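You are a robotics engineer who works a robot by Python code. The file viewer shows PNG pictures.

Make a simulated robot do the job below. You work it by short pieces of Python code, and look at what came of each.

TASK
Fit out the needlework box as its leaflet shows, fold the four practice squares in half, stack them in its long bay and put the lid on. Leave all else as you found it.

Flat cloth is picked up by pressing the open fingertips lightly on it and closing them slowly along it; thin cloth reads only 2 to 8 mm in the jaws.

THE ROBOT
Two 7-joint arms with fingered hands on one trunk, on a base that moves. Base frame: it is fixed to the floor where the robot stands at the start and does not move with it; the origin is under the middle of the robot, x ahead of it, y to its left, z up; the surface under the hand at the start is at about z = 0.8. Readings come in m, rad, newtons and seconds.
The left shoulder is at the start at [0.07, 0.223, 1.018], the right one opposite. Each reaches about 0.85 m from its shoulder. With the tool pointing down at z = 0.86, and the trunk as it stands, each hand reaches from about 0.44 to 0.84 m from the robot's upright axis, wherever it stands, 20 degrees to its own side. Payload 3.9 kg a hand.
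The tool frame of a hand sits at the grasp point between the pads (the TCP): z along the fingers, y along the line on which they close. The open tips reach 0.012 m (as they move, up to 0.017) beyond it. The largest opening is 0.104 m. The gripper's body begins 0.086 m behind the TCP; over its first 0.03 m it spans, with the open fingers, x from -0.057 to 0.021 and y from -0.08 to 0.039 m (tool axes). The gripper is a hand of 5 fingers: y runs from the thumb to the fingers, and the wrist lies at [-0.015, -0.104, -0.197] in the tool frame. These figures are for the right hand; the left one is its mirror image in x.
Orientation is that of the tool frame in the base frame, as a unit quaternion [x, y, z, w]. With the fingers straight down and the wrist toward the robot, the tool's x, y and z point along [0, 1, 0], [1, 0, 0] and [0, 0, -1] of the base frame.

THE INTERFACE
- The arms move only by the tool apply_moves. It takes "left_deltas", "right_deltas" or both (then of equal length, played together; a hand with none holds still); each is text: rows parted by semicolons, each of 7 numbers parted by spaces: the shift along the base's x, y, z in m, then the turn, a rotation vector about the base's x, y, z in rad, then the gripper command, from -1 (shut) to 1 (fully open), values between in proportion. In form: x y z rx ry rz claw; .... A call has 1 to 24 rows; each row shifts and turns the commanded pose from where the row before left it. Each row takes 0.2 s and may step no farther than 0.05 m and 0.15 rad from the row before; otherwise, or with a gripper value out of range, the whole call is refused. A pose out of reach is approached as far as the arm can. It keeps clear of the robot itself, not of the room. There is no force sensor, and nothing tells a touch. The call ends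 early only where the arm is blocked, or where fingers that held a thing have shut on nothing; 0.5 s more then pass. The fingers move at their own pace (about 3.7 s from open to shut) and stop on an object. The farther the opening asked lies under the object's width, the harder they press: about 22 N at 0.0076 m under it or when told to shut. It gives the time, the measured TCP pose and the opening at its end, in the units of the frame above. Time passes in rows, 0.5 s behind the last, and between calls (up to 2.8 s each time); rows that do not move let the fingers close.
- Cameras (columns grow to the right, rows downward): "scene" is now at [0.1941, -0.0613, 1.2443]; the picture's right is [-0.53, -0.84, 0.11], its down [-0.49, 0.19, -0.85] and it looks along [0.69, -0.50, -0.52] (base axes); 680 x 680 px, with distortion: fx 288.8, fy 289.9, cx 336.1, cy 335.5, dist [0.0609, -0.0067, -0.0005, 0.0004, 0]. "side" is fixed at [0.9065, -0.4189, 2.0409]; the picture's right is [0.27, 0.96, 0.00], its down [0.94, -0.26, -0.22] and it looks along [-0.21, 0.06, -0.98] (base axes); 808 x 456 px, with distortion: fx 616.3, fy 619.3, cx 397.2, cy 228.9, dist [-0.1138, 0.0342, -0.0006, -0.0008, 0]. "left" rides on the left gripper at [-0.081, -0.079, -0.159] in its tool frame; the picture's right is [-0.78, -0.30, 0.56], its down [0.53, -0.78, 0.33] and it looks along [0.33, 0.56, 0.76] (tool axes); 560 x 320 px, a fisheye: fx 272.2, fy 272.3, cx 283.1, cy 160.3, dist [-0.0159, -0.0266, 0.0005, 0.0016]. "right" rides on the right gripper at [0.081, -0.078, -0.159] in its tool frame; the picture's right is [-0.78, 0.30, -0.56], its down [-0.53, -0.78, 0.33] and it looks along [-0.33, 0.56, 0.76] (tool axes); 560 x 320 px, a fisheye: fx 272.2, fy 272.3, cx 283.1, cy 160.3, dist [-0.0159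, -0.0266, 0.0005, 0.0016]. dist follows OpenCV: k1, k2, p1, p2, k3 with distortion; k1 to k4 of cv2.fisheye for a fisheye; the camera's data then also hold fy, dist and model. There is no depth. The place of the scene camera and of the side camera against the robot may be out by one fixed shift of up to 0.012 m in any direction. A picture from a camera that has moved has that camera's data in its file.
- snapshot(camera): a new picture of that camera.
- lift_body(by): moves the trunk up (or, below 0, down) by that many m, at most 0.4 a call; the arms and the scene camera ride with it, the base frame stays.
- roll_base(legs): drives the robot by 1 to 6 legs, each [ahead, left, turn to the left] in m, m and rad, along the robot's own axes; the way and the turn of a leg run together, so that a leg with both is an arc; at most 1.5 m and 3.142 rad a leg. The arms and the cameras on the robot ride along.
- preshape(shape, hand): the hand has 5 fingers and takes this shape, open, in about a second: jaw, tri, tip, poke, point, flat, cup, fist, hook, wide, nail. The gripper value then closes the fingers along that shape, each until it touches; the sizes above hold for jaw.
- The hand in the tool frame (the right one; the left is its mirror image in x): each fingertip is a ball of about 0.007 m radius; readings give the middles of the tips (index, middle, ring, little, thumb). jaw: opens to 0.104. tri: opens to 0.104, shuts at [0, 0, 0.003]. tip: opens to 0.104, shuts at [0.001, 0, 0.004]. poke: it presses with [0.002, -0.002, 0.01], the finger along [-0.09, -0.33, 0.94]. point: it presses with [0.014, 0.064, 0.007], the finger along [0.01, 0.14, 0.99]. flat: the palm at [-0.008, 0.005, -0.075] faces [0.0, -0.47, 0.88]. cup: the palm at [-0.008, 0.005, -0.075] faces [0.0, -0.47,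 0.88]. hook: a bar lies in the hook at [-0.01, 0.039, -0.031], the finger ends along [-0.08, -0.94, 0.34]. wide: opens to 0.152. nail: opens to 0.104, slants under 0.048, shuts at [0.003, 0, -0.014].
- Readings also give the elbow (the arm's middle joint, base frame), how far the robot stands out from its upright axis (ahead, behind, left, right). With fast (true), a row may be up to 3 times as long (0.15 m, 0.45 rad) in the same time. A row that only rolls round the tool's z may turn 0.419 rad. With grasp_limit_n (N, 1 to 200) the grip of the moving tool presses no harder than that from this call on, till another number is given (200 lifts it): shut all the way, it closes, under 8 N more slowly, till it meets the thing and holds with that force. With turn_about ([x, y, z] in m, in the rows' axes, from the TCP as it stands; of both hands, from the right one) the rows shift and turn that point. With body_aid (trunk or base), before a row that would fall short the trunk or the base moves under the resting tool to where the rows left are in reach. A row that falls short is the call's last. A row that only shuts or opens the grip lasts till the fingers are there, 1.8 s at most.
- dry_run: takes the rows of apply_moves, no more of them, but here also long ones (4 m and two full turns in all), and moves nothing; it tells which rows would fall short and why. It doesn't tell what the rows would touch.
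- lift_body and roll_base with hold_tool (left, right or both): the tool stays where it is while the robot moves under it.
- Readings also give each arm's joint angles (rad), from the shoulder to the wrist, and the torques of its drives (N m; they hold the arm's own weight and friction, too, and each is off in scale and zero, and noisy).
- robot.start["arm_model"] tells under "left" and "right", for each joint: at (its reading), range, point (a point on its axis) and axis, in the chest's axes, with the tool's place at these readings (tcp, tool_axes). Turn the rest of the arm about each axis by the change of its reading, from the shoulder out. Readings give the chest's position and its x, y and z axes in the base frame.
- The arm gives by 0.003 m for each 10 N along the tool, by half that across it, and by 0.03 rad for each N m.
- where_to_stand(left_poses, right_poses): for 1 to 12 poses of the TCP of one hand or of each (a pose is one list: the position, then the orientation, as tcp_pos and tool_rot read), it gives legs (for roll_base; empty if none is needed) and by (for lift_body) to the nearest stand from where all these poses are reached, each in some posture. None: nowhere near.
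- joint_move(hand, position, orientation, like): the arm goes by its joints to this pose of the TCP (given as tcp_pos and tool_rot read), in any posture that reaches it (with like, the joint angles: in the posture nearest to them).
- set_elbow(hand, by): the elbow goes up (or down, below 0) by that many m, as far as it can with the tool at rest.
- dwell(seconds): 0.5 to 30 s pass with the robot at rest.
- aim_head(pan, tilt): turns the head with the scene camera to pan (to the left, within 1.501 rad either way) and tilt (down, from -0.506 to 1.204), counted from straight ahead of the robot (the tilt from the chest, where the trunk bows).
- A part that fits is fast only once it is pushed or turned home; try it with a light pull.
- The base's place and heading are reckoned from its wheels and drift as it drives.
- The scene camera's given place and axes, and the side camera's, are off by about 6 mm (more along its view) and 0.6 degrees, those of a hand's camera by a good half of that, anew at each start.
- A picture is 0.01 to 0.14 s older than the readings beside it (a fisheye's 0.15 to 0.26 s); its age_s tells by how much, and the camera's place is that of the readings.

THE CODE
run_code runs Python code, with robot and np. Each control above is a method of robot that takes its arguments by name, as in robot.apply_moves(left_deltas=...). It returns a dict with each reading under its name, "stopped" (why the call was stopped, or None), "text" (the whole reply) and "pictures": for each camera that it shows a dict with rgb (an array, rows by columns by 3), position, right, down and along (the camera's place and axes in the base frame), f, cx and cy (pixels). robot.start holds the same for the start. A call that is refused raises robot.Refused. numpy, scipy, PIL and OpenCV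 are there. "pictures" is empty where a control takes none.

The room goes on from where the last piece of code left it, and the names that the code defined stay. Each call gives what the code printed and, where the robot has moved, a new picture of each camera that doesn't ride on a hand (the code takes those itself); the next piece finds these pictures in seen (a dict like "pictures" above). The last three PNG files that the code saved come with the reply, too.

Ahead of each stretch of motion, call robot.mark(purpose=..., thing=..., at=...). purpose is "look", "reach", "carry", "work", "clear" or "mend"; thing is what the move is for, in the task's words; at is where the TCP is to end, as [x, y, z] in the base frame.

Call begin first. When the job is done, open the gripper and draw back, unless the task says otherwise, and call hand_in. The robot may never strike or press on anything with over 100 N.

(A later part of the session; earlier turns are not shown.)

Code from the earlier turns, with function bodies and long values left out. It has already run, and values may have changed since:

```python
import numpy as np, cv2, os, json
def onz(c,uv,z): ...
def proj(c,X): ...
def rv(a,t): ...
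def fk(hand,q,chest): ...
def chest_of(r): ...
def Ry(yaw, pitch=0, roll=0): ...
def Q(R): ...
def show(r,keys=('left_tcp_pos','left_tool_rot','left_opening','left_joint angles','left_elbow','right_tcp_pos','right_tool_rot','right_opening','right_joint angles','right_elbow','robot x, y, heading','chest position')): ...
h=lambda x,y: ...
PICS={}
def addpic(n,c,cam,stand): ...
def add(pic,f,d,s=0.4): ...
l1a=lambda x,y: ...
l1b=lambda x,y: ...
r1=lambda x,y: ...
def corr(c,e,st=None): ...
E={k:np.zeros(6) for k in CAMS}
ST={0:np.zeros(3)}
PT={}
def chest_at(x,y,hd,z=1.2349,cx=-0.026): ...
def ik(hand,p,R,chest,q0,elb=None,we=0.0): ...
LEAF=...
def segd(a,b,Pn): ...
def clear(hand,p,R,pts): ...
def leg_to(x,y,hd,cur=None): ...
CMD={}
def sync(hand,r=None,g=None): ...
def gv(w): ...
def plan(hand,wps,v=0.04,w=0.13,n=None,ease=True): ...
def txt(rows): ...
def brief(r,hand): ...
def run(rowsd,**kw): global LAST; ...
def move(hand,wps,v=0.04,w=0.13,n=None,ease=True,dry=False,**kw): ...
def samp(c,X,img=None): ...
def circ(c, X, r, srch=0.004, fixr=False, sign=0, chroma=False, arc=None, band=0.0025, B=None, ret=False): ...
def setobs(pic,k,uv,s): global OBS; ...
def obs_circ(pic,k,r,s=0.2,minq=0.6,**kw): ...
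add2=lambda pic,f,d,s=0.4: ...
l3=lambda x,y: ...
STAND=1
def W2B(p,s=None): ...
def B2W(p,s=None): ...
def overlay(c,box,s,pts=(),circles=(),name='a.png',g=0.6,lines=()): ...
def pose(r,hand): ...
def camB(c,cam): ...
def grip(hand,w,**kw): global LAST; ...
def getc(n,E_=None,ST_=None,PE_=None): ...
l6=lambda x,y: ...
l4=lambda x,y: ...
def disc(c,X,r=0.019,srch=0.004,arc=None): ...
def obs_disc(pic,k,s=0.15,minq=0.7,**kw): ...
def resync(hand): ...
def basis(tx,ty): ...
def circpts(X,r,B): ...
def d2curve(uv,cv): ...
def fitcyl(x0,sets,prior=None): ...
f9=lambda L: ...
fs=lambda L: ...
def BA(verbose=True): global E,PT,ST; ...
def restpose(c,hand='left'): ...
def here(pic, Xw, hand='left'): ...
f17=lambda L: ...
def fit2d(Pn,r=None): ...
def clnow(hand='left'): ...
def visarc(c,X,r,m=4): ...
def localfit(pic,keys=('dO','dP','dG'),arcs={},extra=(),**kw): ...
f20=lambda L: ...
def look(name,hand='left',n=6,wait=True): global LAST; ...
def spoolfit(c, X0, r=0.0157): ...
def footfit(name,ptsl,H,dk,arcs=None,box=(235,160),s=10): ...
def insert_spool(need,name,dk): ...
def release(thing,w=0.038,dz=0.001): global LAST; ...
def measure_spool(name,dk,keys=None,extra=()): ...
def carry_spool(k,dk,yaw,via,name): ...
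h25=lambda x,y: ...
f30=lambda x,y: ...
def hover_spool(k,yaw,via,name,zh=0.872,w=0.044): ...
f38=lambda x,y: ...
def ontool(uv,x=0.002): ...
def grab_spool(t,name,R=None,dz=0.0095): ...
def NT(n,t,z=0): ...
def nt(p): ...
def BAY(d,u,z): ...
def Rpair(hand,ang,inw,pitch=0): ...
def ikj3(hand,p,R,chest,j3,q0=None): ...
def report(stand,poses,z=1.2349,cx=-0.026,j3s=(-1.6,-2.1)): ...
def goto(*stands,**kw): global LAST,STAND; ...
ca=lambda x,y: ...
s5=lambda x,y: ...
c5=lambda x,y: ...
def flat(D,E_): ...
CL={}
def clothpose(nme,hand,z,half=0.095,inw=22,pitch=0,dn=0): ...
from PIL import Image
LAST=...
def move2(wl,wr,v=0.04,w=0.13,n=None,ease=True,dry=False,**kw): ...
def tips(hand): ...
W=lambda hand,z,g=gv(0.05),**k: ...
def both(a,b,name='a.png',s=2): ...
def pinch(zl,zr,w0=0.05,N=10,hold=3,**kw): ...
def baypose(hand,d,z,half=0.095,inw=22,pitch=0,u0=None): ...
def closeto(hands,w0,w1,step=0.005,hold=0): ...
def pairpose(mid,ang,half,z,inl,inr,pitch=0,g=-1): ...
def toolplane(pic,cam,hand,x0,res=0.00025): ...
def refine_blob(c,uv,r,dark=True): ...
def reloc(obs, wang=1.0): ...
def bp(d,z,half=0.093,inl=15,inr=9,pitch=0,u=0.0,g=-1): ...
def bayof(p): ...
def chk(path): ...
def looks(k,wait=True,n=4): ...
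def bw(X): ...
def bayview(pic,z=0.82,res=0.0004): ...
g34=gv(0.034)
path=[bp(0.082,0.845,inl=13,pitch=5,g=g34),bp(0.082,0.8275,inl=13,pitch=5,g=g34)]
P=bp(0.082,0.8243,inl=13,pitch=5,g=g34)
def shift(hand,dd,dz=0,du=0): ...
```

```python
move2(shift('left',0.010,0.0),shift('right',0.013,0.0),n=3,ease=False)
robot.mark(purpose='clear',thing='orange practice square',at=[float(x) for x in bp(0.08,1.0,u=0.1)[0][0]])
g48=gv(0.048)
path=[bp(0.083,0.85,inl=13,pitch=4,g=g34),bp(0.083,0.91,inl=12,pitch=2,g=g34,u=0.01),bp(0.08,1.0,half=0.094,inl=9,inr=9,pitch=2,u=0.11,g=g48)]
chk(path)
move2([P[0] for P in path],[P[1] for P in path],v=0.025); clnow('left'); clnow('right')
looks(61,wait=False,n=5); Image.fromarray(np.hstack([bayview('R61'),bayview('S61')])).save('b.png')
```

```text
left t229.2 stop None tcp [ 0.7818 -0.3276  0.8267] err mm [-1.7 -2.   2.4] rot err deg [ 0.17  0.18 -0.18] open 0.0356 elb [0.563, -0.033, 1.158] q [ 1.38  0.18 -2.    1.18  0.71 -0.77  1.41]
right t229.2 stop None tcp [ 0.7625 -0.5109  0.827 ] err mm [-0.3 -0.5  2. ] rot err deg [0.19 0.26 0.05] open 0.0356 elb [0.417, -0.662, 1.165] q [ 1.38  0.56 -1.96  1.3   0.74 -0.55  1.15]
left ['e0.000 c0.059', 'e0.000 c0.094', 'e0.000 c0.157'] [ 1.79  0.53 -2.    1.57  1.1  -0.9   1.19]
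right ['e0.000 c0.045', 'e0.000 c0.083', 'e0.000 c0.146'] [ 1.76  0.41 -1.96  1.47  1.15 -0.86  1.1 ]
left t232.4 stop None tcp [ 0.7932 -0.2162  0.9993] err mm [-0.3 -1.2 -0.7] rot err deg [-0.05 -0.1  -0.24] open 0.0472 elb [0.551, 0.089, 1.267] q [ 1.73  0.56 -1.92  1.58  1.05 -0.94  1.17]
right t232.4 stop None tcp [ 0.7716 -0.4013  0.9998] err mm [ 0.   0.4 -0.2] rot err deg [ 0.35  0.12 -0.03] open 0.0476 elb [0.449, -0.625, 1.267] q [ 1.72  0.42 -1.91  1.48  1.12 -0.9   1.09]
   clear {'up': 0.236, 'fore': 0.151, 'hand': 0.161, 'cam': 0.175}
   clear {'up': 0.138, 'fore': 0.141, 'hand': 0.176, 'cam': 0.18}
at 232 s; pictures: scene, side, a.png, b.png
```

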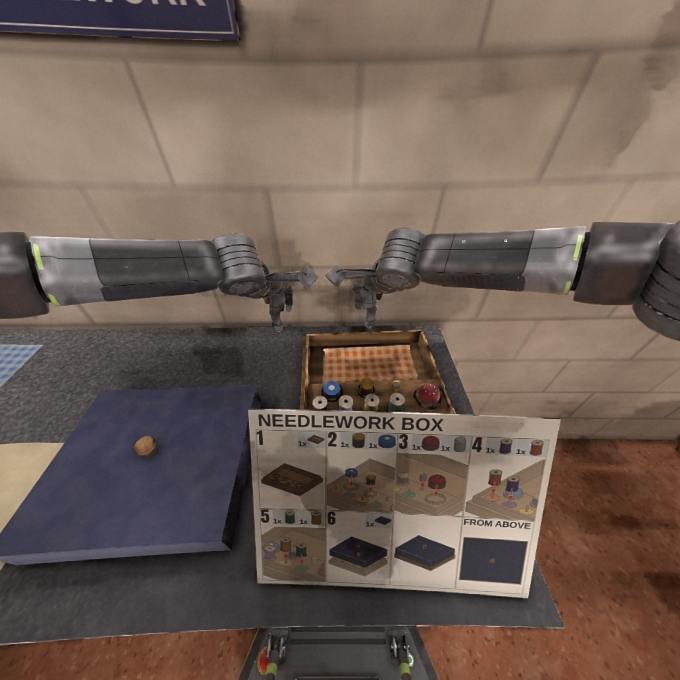

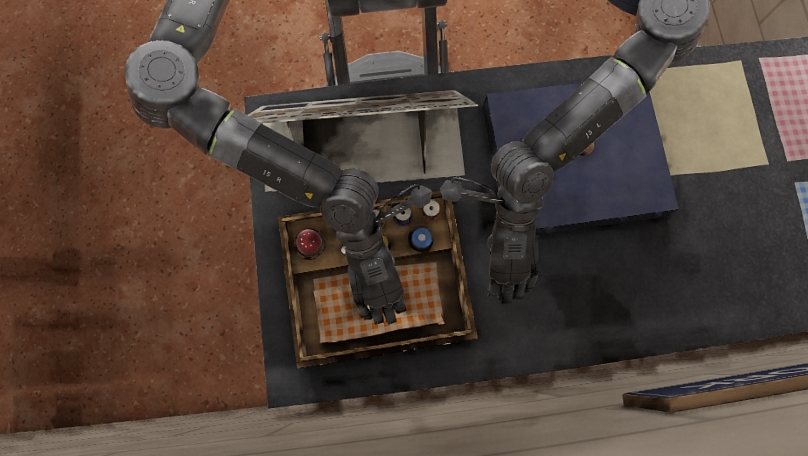

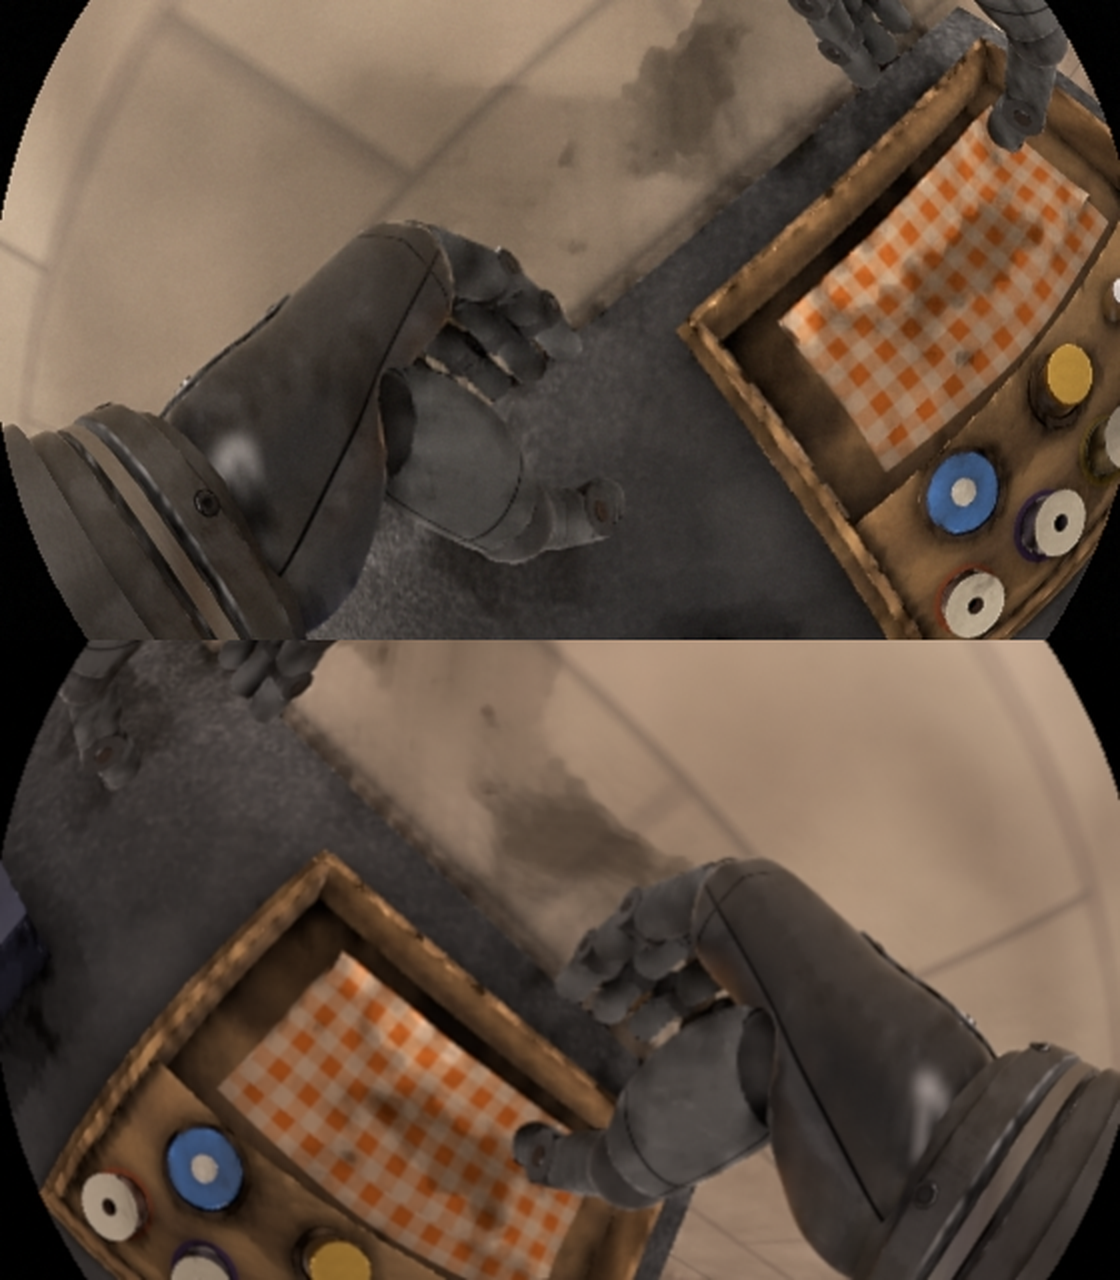

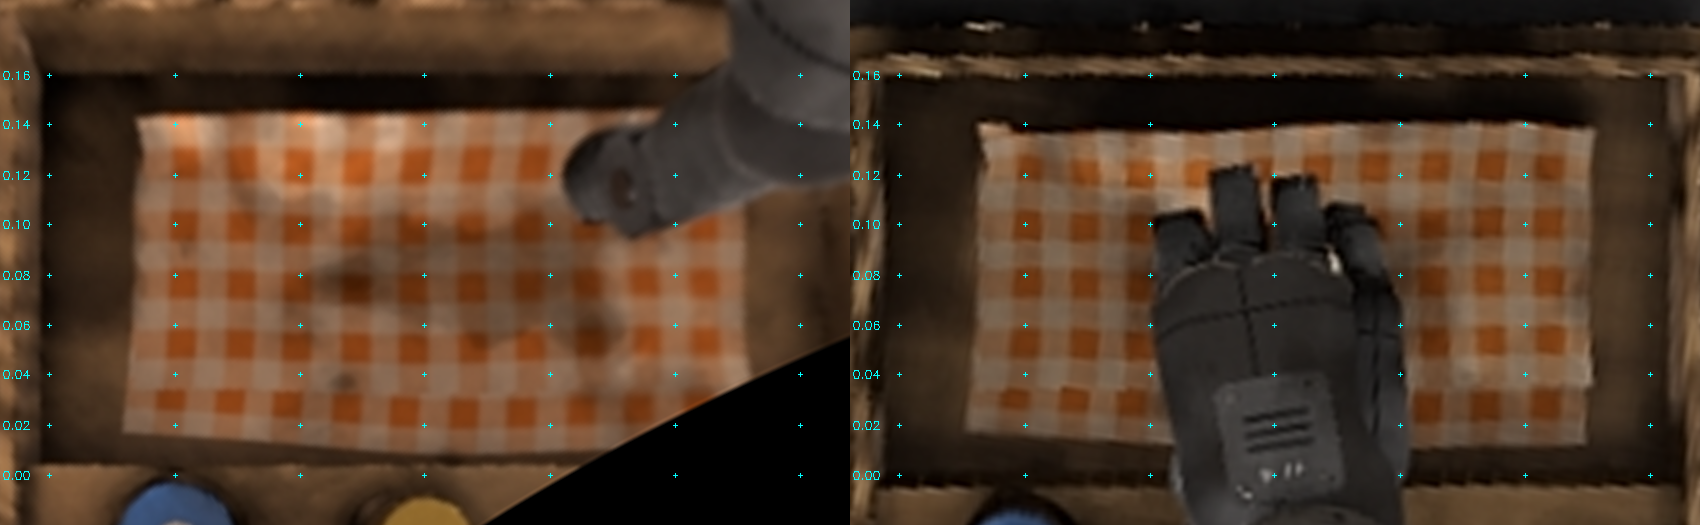

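```python
def base_nt():
    x,y,hd=LAST['robot x, y, heading']; v=nt(B2W([x,y,0])); return np.array([v[0],v[1],np.degrees(hd+ST[STAND][2])])
def sweep(*stands,N=16,hang=0.0):
    ch0=np.array(LAST['chest position']); cur=base_nt(); res=[]
    for s_ in stands:
        for u in np.linspace(0,1,N):
            b=cur+(np.array(s_)-cur)*u; w=NT(b[0],b[1]); ch=chest_at(w[0],w[1],b[2],ch0[2]); row=[]
            for hand in('left','right'):
                p,R,pts,_=fk(hand,LAST[hand+'_joint angles'],ch); d=clear(hand,p,R,pts); d['tip']=segd(p+R@[0,-0.03,-0.05],p-[0,0,hang],LEAF)-0.05
                row.append(min(d.values()))
                if hand=='left': row.append(0.96-0.07-max(nt(x)[1] for x in pts)); row.append(1.02-0.06-nt(p)[0])
            res.append(row)
        cur=np.array(s_,float)
    r=np.array(res); print('min: left-leaf %.3f wall %.3f back wall %.3f right-leaf %.3f'%tuple(r.min(0)))
print(base_nt()); sweep((-0.06,0.43,-8.4))
def cp2(nme,z,hl=0.094,hr=0.094,inl=9,inr=9,pitch=2,dn=0.0,g=g48,told=True):
    Cc,ang=CL[nme]; a=np.radians(ang); n_=np.array([np.cos(a),np.sin(a),0]); t_=np.array([-n_[1],n_[0],0]); out=[]
    for hand,hh,inw in(('left',hl,inl),('right',-hr,inr)):
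        p=Cc+hh*t_+dn*n_; p[2]=z
        out.append((W2B(p),Rpair(hand,ang-np.degrees(ST[STAND][2]),inw,pitch),g) if told else (p,Rpair(hand,ang,inw,pitch)))
    return out
report((-0.06,0.43,-8.4),[('y',lambda h_:cp2('yellow',0.81,0.106,0.082,told=False)[h_=='right'])],j3s=(-1.95,))
print([ (k,np.round(nt(PT[k]),4)) for k in ['lidFL','lidNL','yFR','yNR','yFL','yNL']])
```

```text
[ 0.228  -0.2109 -9.116 ]
min: left-leaf 0.133 wall 0.081 back wall 0.143 right-leaf 0.086
stand (-0.06, 0.43, -8.4) 1.2349
  y l e0.000 d0.510 elb[0.24 0.8  1.16] j[ 1.3  0.5 -1.9  1.4  0.7 -0.7  1.3] min0.559
  y r e0.000 d0.523 elb[0.26 0.12 1.15] j[ 1.3  0.3 -1.9  1.3  0.7 -0.8  1.4] min0.292
[('lidFL', array([0.7236, 0.3152, 0.8691])), ('lidNL', array([0.4322, 0.3126, 0.8692])), ('yFR', array([0.6362, 0.329 , 0.807 ])), ('yNR', array([0.3866, 0.3314, 0.8069])), ('yFL', array([0.6386, 0.5787, 0.8069])), ('yNL', array([0.3885, 0.5806, 0.807 ]))]
at 232 s; pictures: none, as the robot has not moved
```

```python
robot.mark(purpose='reach',thing='yellow practice square',at=[float(x) for x in cp2('yellow',0.81,0.106,0.082)[0][0]])
goto((-0.06,0.43,-8.4)); CMD['left'][2]=g48; CMD['right'][2]=g48
looks(62,n=5)
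for nm in ['L62','R62','C62']:
    print(nm,{k:np.round(proj(getc(nm),PT[k]),1).tolist() for k in ['yFL','yFR','yNL','yNR','pkFR','pkNR','lidFL','lidNL']})
```

```text
legs [[-0.292, 0.6391, 0.0125]] stop None t 236.6 at n,t [-0.0476  0.4315] -9.116016076764524 stand 4 [0.66, 0.34, 0.46, 0.42]
L62 {'yFL': [315.3, 198.5], 'yFR': [441.9, 94.3], 'yNL': [395.8, 347.5], 'yNR': [550.3, 224.4], 'pkFR': [294.0, 216.2], 'pkNR': [366.9, 362.0], 'lidFL': [401.0, 33.9], 'lidNL': [555.5, 171.8]}
R62 {'yFL': [127.7, 89.4], 'yFR': [246.2, 204.2], 'yNL': [8.7, 205.4], 'yNR': [149.2, 346.1], 'pkFR': [110.1, 72.3], 'pkNR': [-5.9, 181.4], 'lidFL': [301.5, 157.2], 'lidNL': [192.3, 339.3]}
C62 {'yFL': [283.4, 345.2], 'yFR': [367.6, 344.6], 'yNL': [269.5, 422.8], 'yNR': [376.6, 421.8], 'pkFR': [268.2, 345.9], 'pkNR': [250.5, 423.9], 'lidFL': [371.0, 309.4], 'lidNL': [384.9, 389.5]}
at 237 s; pictures: scene, side, a.png
```

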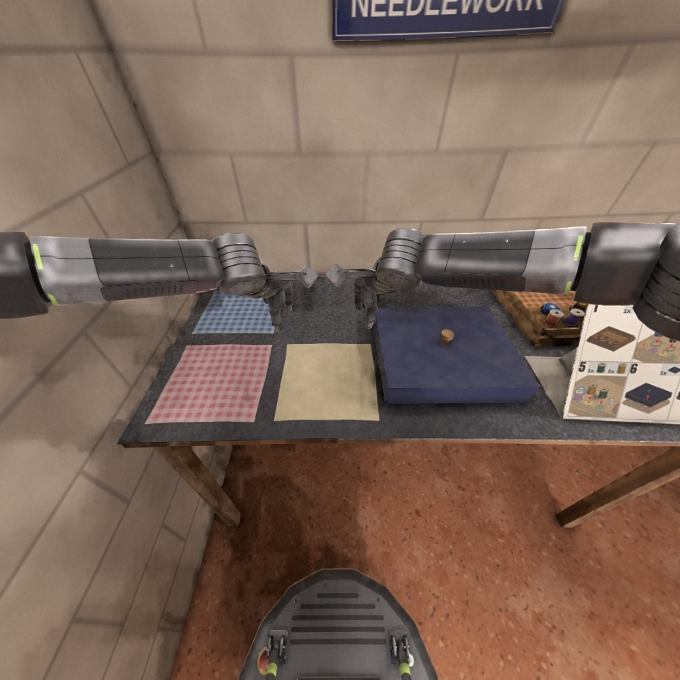

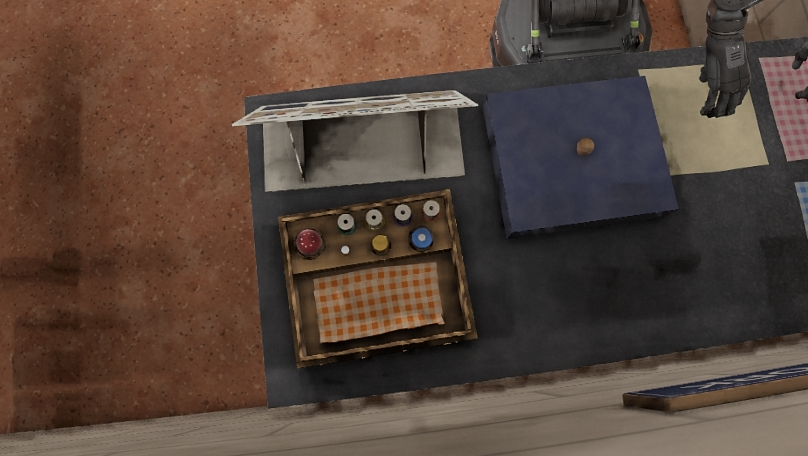

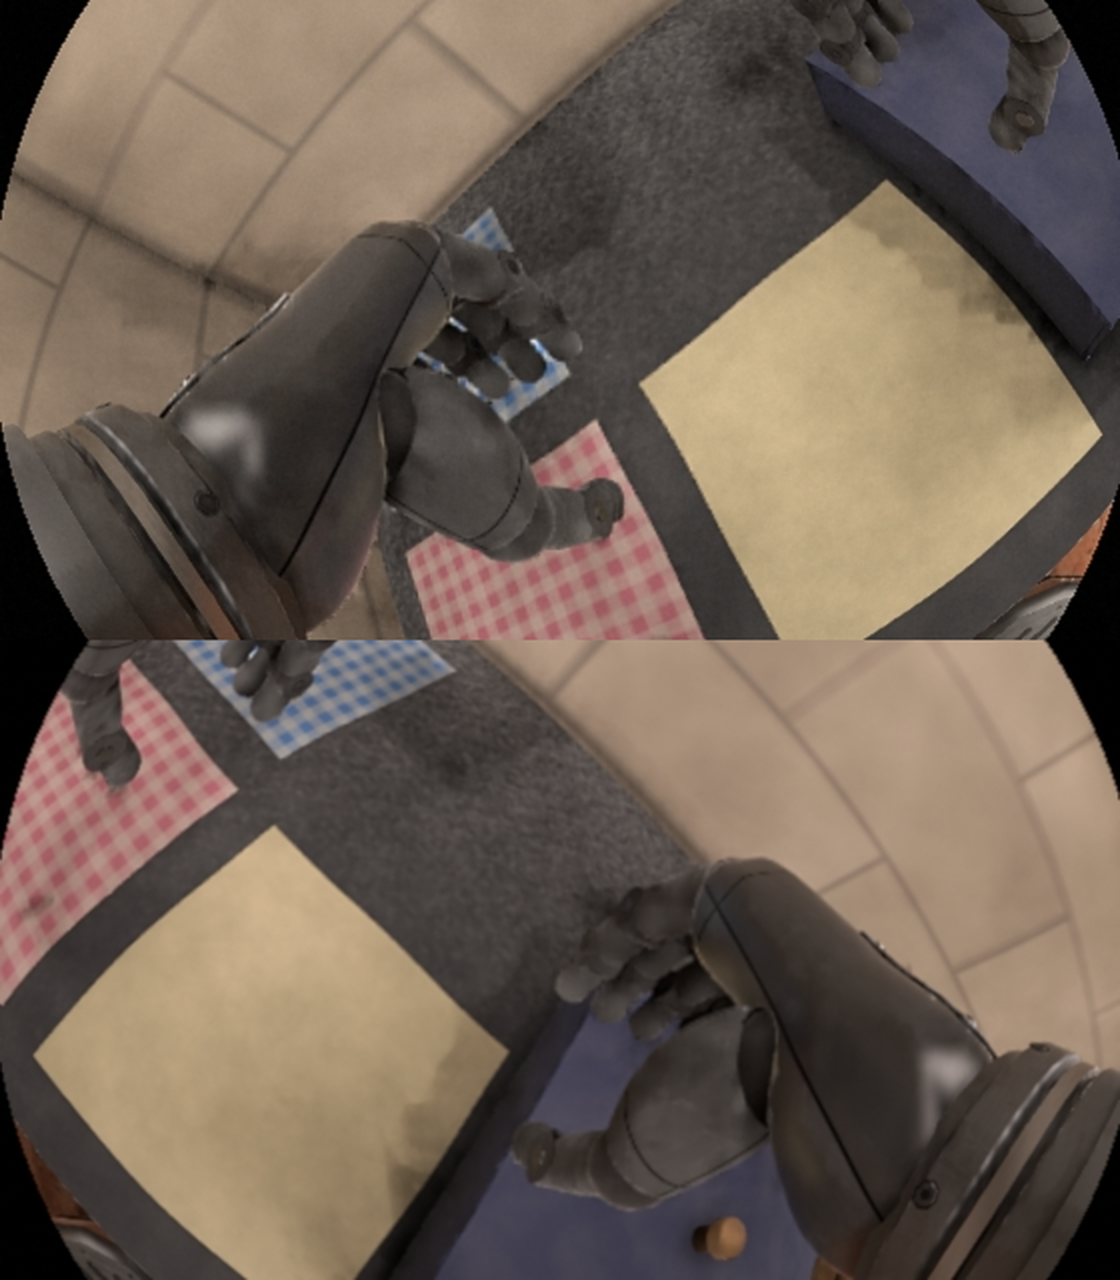

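```python
def subpix(pic,uv,win=4,ch=None):
    g=PICS[pic]['c']['rgb'].astype(np.float32).mean(2); p=np.array([[uv]],np.float32)
    return cv2.cornerSubPix(g,p,(win,win),(-1,-1),(cv2.TERM_CRITERIA_EPS+cv2.TERM_CRITERIA_MAX_ITER,40,0.01))[0,0].astype(float)
raw={'L62':dict(yFL=(319.2,191.7),yFR=(443,89.7),yNR=(551,216.7),pkFR=(298.2,210)),'C62':dict(yFL=(287.5,344),yNL=(274,420.5),yNR=(379,420),pkFR=(272,345),pkNR=(255,421.5),pkNL=(145,422.5),pkFL=(186.5,345.5)),'R62':dict(yFL=(137.2,92.3),yFR=(254.5,205.7),yNL=(16.5,207.7),pkFR=(119,75.3))}
O={pn:{k:subpix(pn,uv,3) for k,uv in it.items()} for pn,it in raw.items()}
for pn in O: print(pn,{k:np.round(v,1).tolist() for k,v in O[pn].items()})
for z in (0.807,0.803,0.800):
    print(z); reloc([(pn,np.r_[PT[k][:2],z],uv) for pn in('L62','C62') for k,uv in O[pn].items()])
    print('   from L:',{k:np.round((onz(getc('L62'),uv,z)-PT[k])[:2]*1000,1).tolist() for k,uv in O['L62'].items()})
    print('   from R:',{k:np.round((onz(getc('R62'),uv,z)-PT[k])[:2]*1000,1).tolist() for k,uv in O['R62'].items()})
print(E)
```

```text
L62 {'yFL': [318.8, 191.6], 'yFR': [442.8, 89.2], 'yNR': [550.7, 216.8], 'pkFR': [297.6, 209.2]}
C62 {'yFL': [286.7, 343.7], 'yNL': [273.3, 420.6], 'yNR': [378.9, 420.1], 'pkFR': [271.8, 344.6], 'pkNR': [253.5, 421.7], 'pkNL': [144.0, 423.6], 'pkFL': [186.2, 344.9]}
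R62 {'yFL': [136.6, 92.0], 'yFR': [254.1, 205.4], 'yNL': [16.1, 207.2], 'pkFR': [118.7, 74.4]}
0.807
stand 4 corr [-0.0027  0.0074  0.0044] -> [-0.0013  0.0047  0.0113] res [-0.8  0.3  0.5 -0.3  1.1  0.4 -1.   0.6 -0.1 -0.1 -0.  -0.3  0.7 -0.3
 -0.3 -0.3  0.8 -0.4  0.4 -0.3 -0.3 -0.1]
   from L: {'yFL': [-0.6, -1.2], 'yFR': [0.4, 1.0], 'yNR': [2.0, 0.9], 'pkFR': [-0.4, -1.9]}
   from R: {'yFL': [1.1, -4.3], 'yFR': [1.8, -2.7], 'yNL': [2.1, -3.7], 'pkFR': [1.7, -4.1]}
0.803
stand 4 corr [-0.0014 -0.0006  0.0009] -> [-0.0027  0.0042  0.0121] res [-0.3  0.2 -0.1  0.8 -0.6  0.4 -0.3  0.4 -0.   0.4  0.1 -0.1  0.2 -0.
 -0.1  0.2  1.1 -0.3  1.3 -0.3  0.3  0.4]
   from L: {'yFL': [-0.1, -0.6], 'yFR': [0.8, -1.2], 'yNR': [-0.5, -1.0], 'pkFR': [0.2, -0.7]}
   from R: {'yFL': [1.7, -3.1], 'yFR': [2.2, -4.3], 'yNL': [-0.1, -2.2], 'pkFR': [2.4, -2.4]}
0.8
stand 4 corr [-0.0012 -0.0004  0.0005] -> [-0.0039  0.0038  0.0126] res [ 0.1  0.2 -0.5  1.5 -1.8  0.4  0.2  0.2  0.1  0.8  0.2  0.  -0.2  0.1
  0.   0.6  1.3 -0.1  2.  -0.2  0.8  0.7]
   from L: {'yFL': [0.4, -0.1], 'yFR': [1.0, -2.9], 'yNR': [-2.4, -2.5], 'pkFR': [0.6, 0.1]}
   from R: {'yFL': [2.2, -2.2], 'yFR': [2.5, -5.5], 'yNL': [-1.8, -1.1], 'pkFR': [2.9, -1.1]}
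{'side': array([ 0.0042, -0.0018,  0.0049,  0.001 , -0.0023, -0.0019]), 'scene': array([ 0.0023,  0.013 ,  0.0066, -0.007 , -0.0046,  0.004 ]), 'left': array([-0.0005,  0.0002, -0.0029, -0.0015,  0.0036, -0.0012]), 'right': array([-0.0007,  0.0011,  0.0006,  0.0003, -0.0012,  0.0002])}
at 237 s; pictures: none, as the robot has not moved
```

```python
reloc([(pn,np.r_[PT[k][:2],0.804],uv) for pn in('L62','C62') for k,uv in O[pn].items()])
Y=lambda z,**k: cp2('yellow',z,0.107,0.080,inl=10,inr=10,pitch=1.5,dn=0.003,**k)
path=[Y(0.93),Y(0.87),Y(0.825)]
a1,e1=plan('left',[P[0] for P in path],n=11); b1,f1=plan('right',[P[1] for P in path],n=11)
dz=np.array([[0,0,v,0,0,0,g48] for v in(-0.007,-0.005,-0.003)])
ok=run({'left':np.vstack([a1,dz]),'right':np.vstack([b1,dz])}); P=Y(0.81); CMD['left']=list(P[0]); CMD['right']=list(P[1]); brief(LAST,'left'); brief(LAST,'right')
print(LAST['left_joint torques'],LAST['right_joint torques']); print(tips('left')[[0,1,4]],tips('right')[[0,1,4]])
looks(63,wait=False,n=3)
```

```text
stand 4 corr [ 0.0016  0.0004 -0.0005] -> [-0.0023  0.0042  0.0121] res [-0.4  0.2  0.1  0.5 -0.1  0.4 -0.4  0.4 -0.   0.3  0.1 -0.2  0.3 -0.1
 -0.2  0.1  1.  -0.3  1.1 -0.3  0.2  0.2]
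left t240.4 stop None tcp [0.6005 0.4714 0.8118] err mm [-0.5  0.   1.8] rot err deg [ 0.03  0.2  -0.11] open 0.0472 elb [0.373, 0.747, 1.161] q [ 1.37  0.51 -1.99  1.4   0.68 -0.68  1.32]
right t240.4 stop None tcp [0.5698 0.2867 0.8124] err mm [-0.  -0.3  2.4] rot err deg [ 0.34  0.26 -0.  ] open 0.0476 elb [0.281, 0.078, 1.157] q [ 1.37  0.32 -1.99  1.32  0.7  -0.76  1.4 ]
[16.74, 0.39, 5.82, 0.25, -0.22, 0.25, -0.1] [15.67, -0.52, 5.04, 0.21, -0.2, 0.24, -0.14]
[[-0.0058  0.0319  0.0037]
 [ 0.0119  0.031   0.0039]
 [ 0.0014 -0.032   0.003 ]] [[ 0.0065  0.0308  0.0039]
 [-0.011   0.0314  0.0039]
 [ 0.0005 -0.0319  0.0031]]
at 240 s; pictures: scene, side, a.png
```

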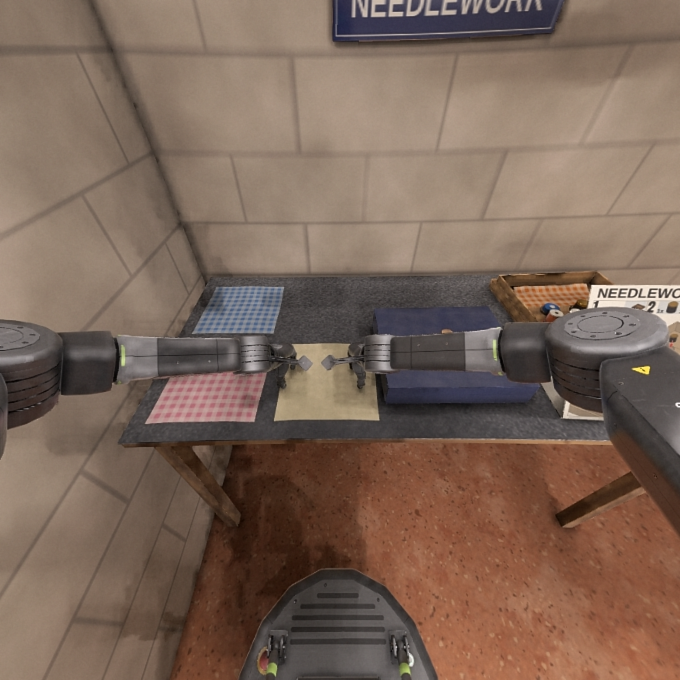

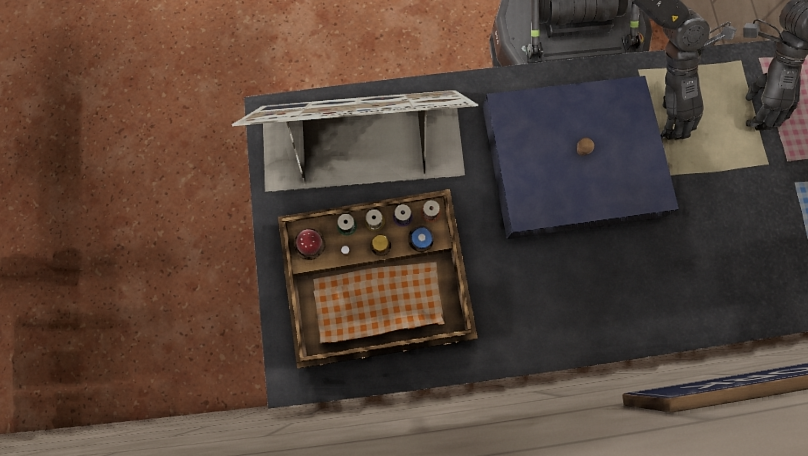

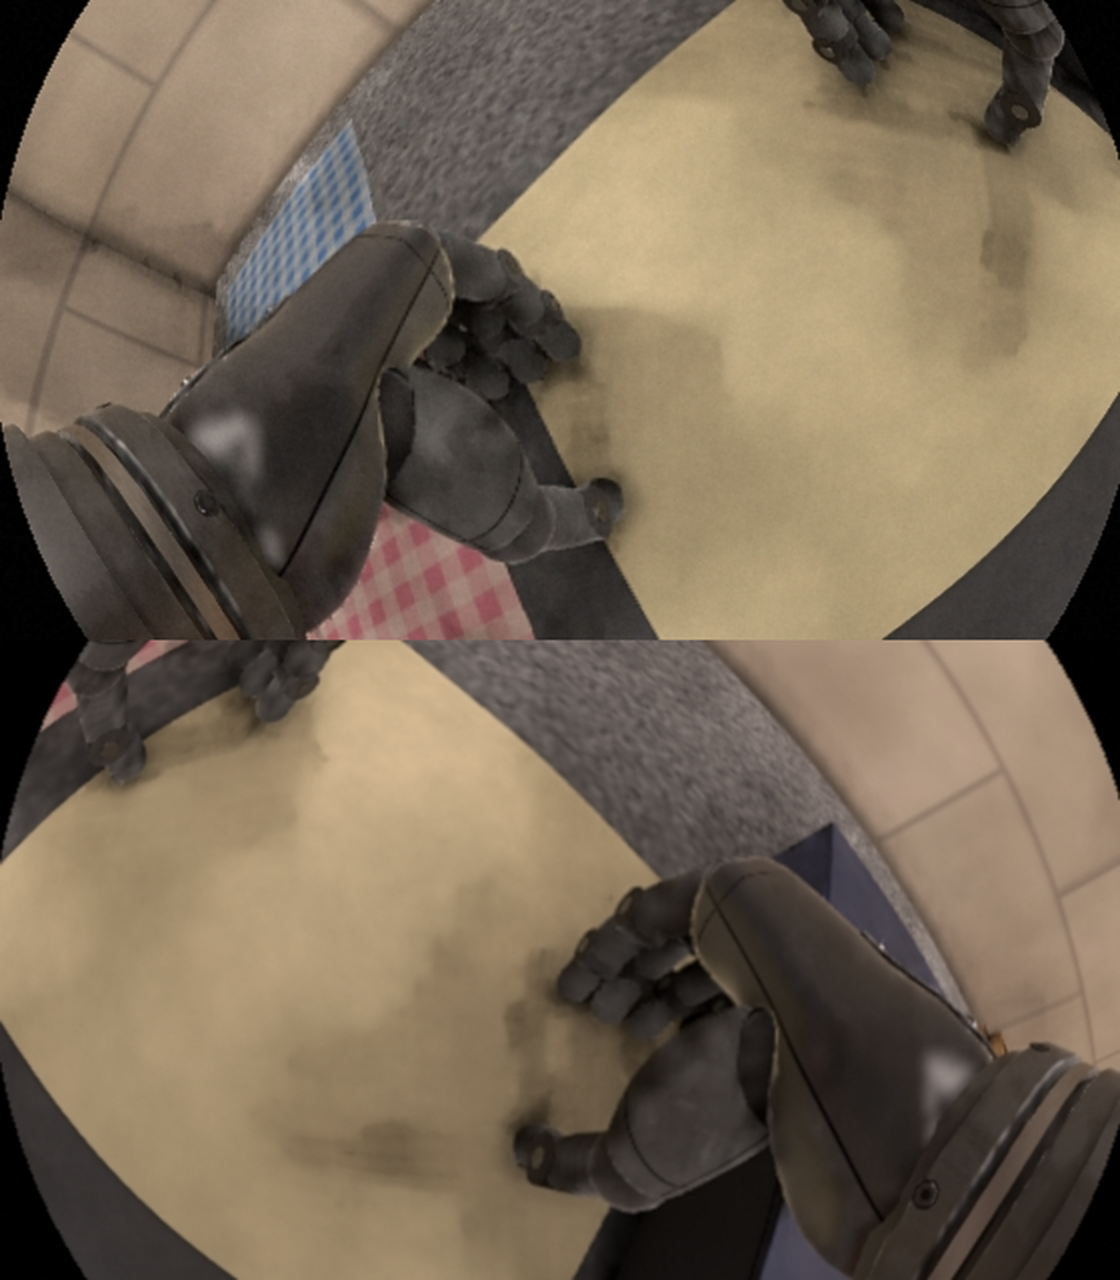

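```python
def gather(w0,w1,step=0.0048,follow=0.5,dzl=0,dzr=0,hold=0,hands=('left','right')):
    N=int(round(abs(w0-w1)/step)); rows={}
    for hand in hands:
        r=np.zeros((N+hold,7)); y=CMD[hand][1][:,1].copy(); y[2]=0; y/=np.linalg.norm(y)
        f=follow[hand] if isinstance(follow,dict) else follow
        r[:N,:3]=y*f*(w0-w1)/N; r[0,2]+=dzl if hand=='left' else dzr
        r[:N,6]=[gv(w) for w in np.linspace(w0,w1,N+1)[1:]]; r[N:,6]=gv(w1); rows[hand]=r
    ok=run(rows)
    for hand in hands:
        CMD[hand]=[CMD[hand][0]+rows[hand][:,:3].sum(0),CMD[hand][1],gv(w1)]; brief(LAST,hand); print('   ',tips(hand)[[0,1,4]].tolist())
        if not ok: sync(hand)
    return ok
gather(0.048,0.024,dzl=-0.0008)
looks(64,wait=False,n=4)
def flatview(pic,nme,z=0.804,res=0.0005,W=0.16):
    c=getc(pic); Cc,ang=CL[nme]; a=np.radians(ang); n_=np.array([np.cos(a),np.sin(a),0]); t_=np.array([-n_[1],n_[0],0])
    ds=np.arange(W,-W,-res); D_,U_=np.meshgrid(ds,ds,indexing='ij'); X=np.r_[Cc[:2],z]+D_.ravel()[:,None]*n_+U_.ravel()[:,None]*t_
    uv=proj(c,X).astype(np.float32); im=cv2.remap(c['rgb'],uv[:,0].reshape(D_.shape),uv[:,1].reshape(D_.shape),cv2.INTER_CUBIC)
    for d in np.arange(-0.125,0.13,0.025):
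        r=int((W-d)/res); cv2.putText(im,'%.3f'%d,(2,r+4),0,0.4,(0,255,255),1)
        for u in np.arange(-0.125,0.13,0.0625): cv2.drawMarker(im,(int((W-u)/res),r),(0,255,255),cv2.MARKER_CROSS,5,1)
    return im
Image.fromarray(np.hstack([flatview(p+'64','yellow') for p in 'LSC'])).save('b.png')
```

```text
left t242.0 stop None tcp [0.6117 0.4672 0.8099] err mm [-0.6 -0.2  0.7] rot err deg [ 0.07 -0.05 -0.1 ] open 0.0176 elb [0.3751, 0.737, 1.159] q [ 1.37  0.48 -1.99  1.34  0.72 -0.66  1.28]
    [[-0.0059, 0.011, 0.0019], [0.0105, 0.0143, 0.0028], [-0.0007, -0.0085, 0.0006]]
right t242.0 stop None tcp [0.5802 0.2878 0.8123] err mm [-1.6  0.7  2.3] rot err deg [0.33 0.43 0.08] open 0.0368 elb [0.284, 0.086, 1.156] q [ 1.37  0.29 -1.99  1.26  0.75 -0.73  1.34]
    [[0.0057, 0.0179, 0.0032], [-0.0113, 0.0209, 0.0028], [-0.0011, -0.0331, 0.0027]]
at 243 s; pictures: scene, side, a.png, b.png
```

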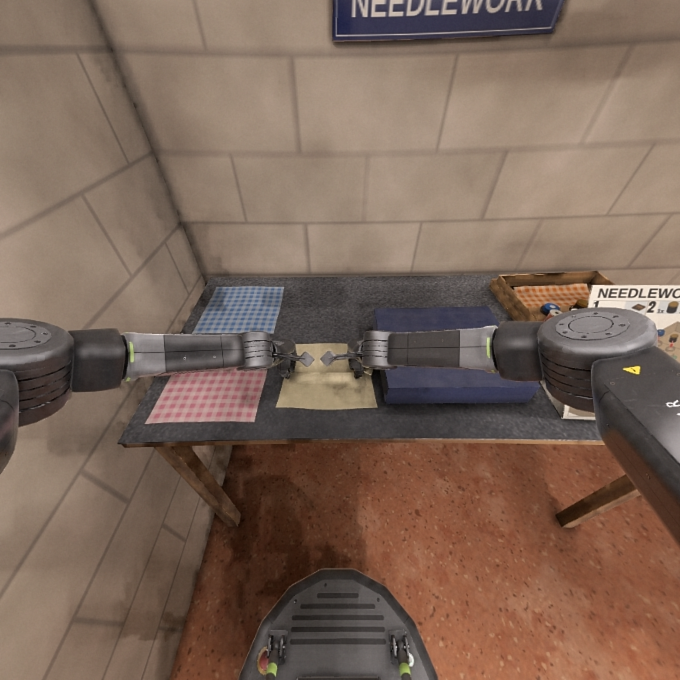

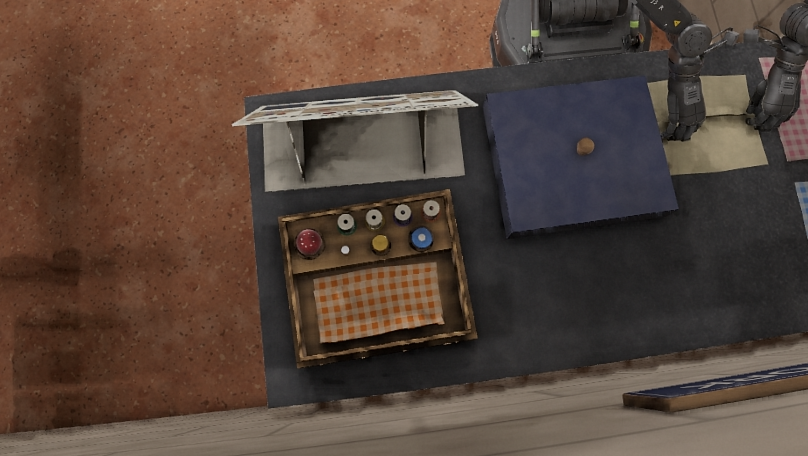

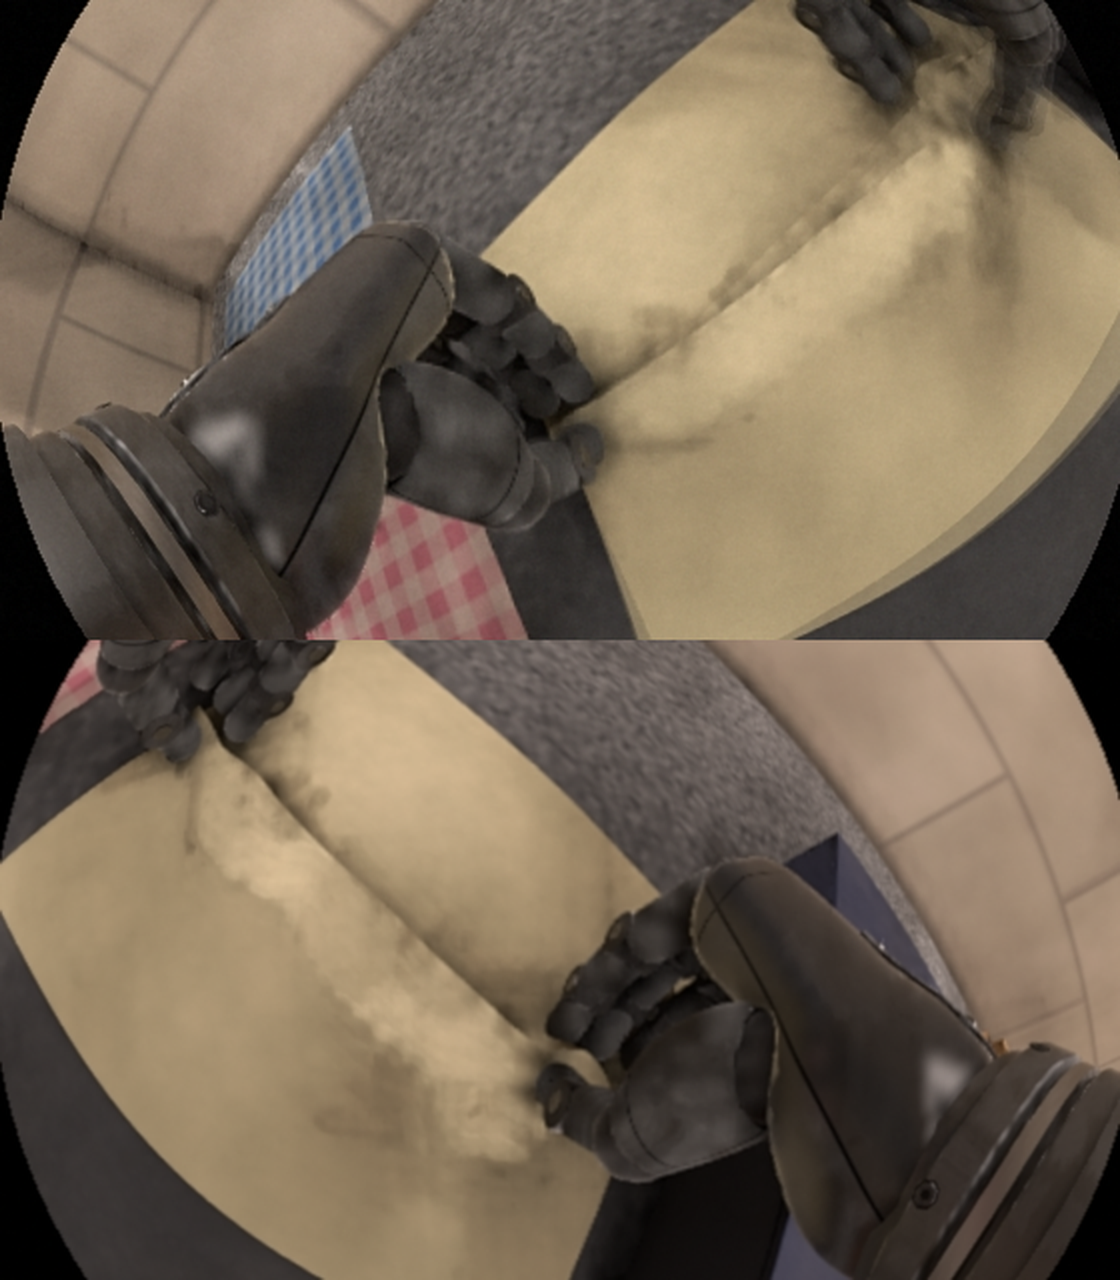

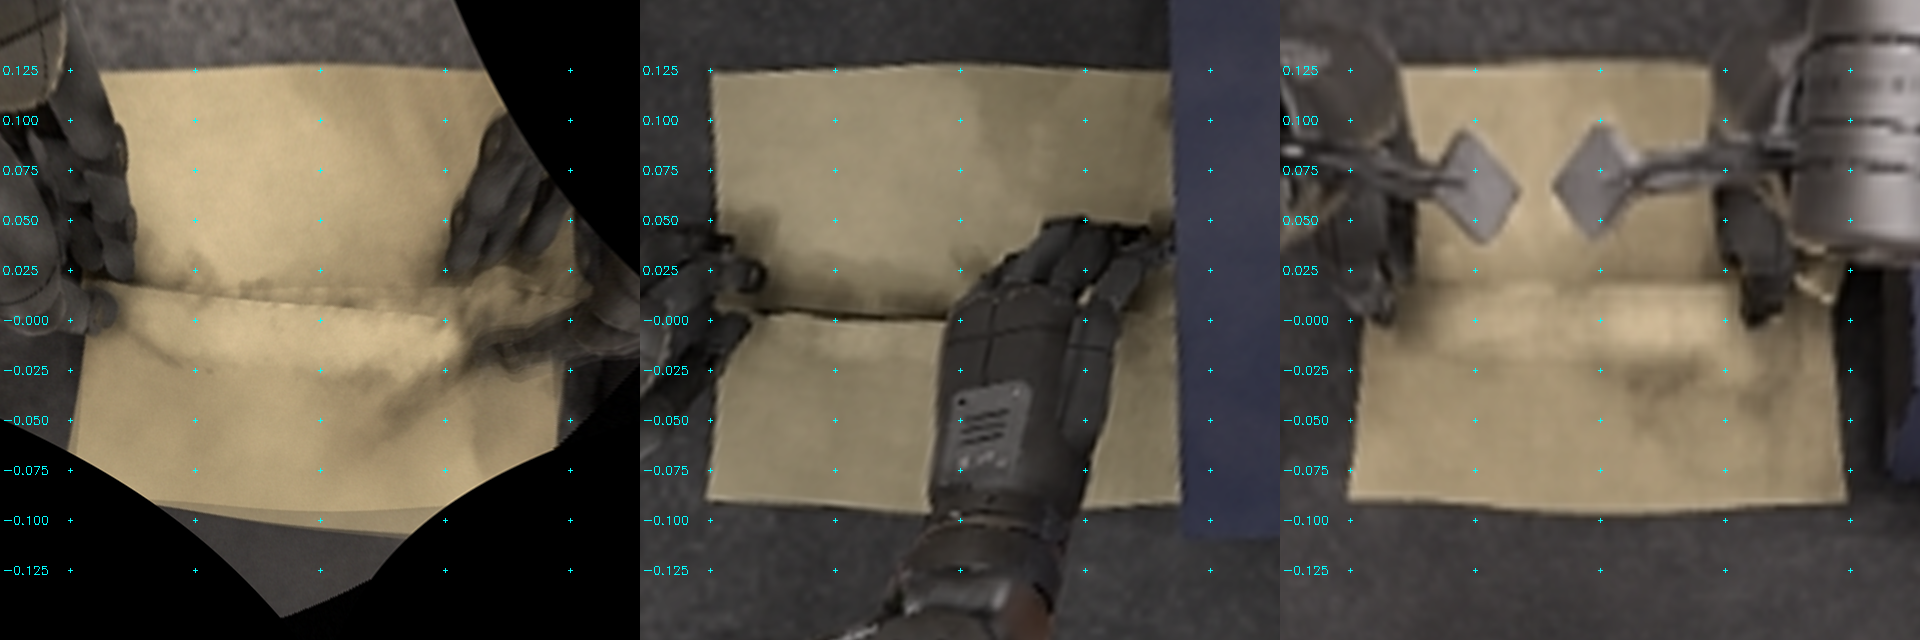

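```python
looks(65,wait=False,n=8)
def enh(im,lo=60,hi=215): return np.clip((im.astype(float)-lo)*255/(hi-lo),0,255).astype(np.uint8)
Image.fromarray(np.vstack([np.hstack([enh(flatview(p+'65','yellow',z=z,W=0.14,res=0.0005)) for p in 'LRS']) for z in (0.804,0.825)])).save('b.png')
```

```text
at 243 s; pictures: a.png, b.png
```

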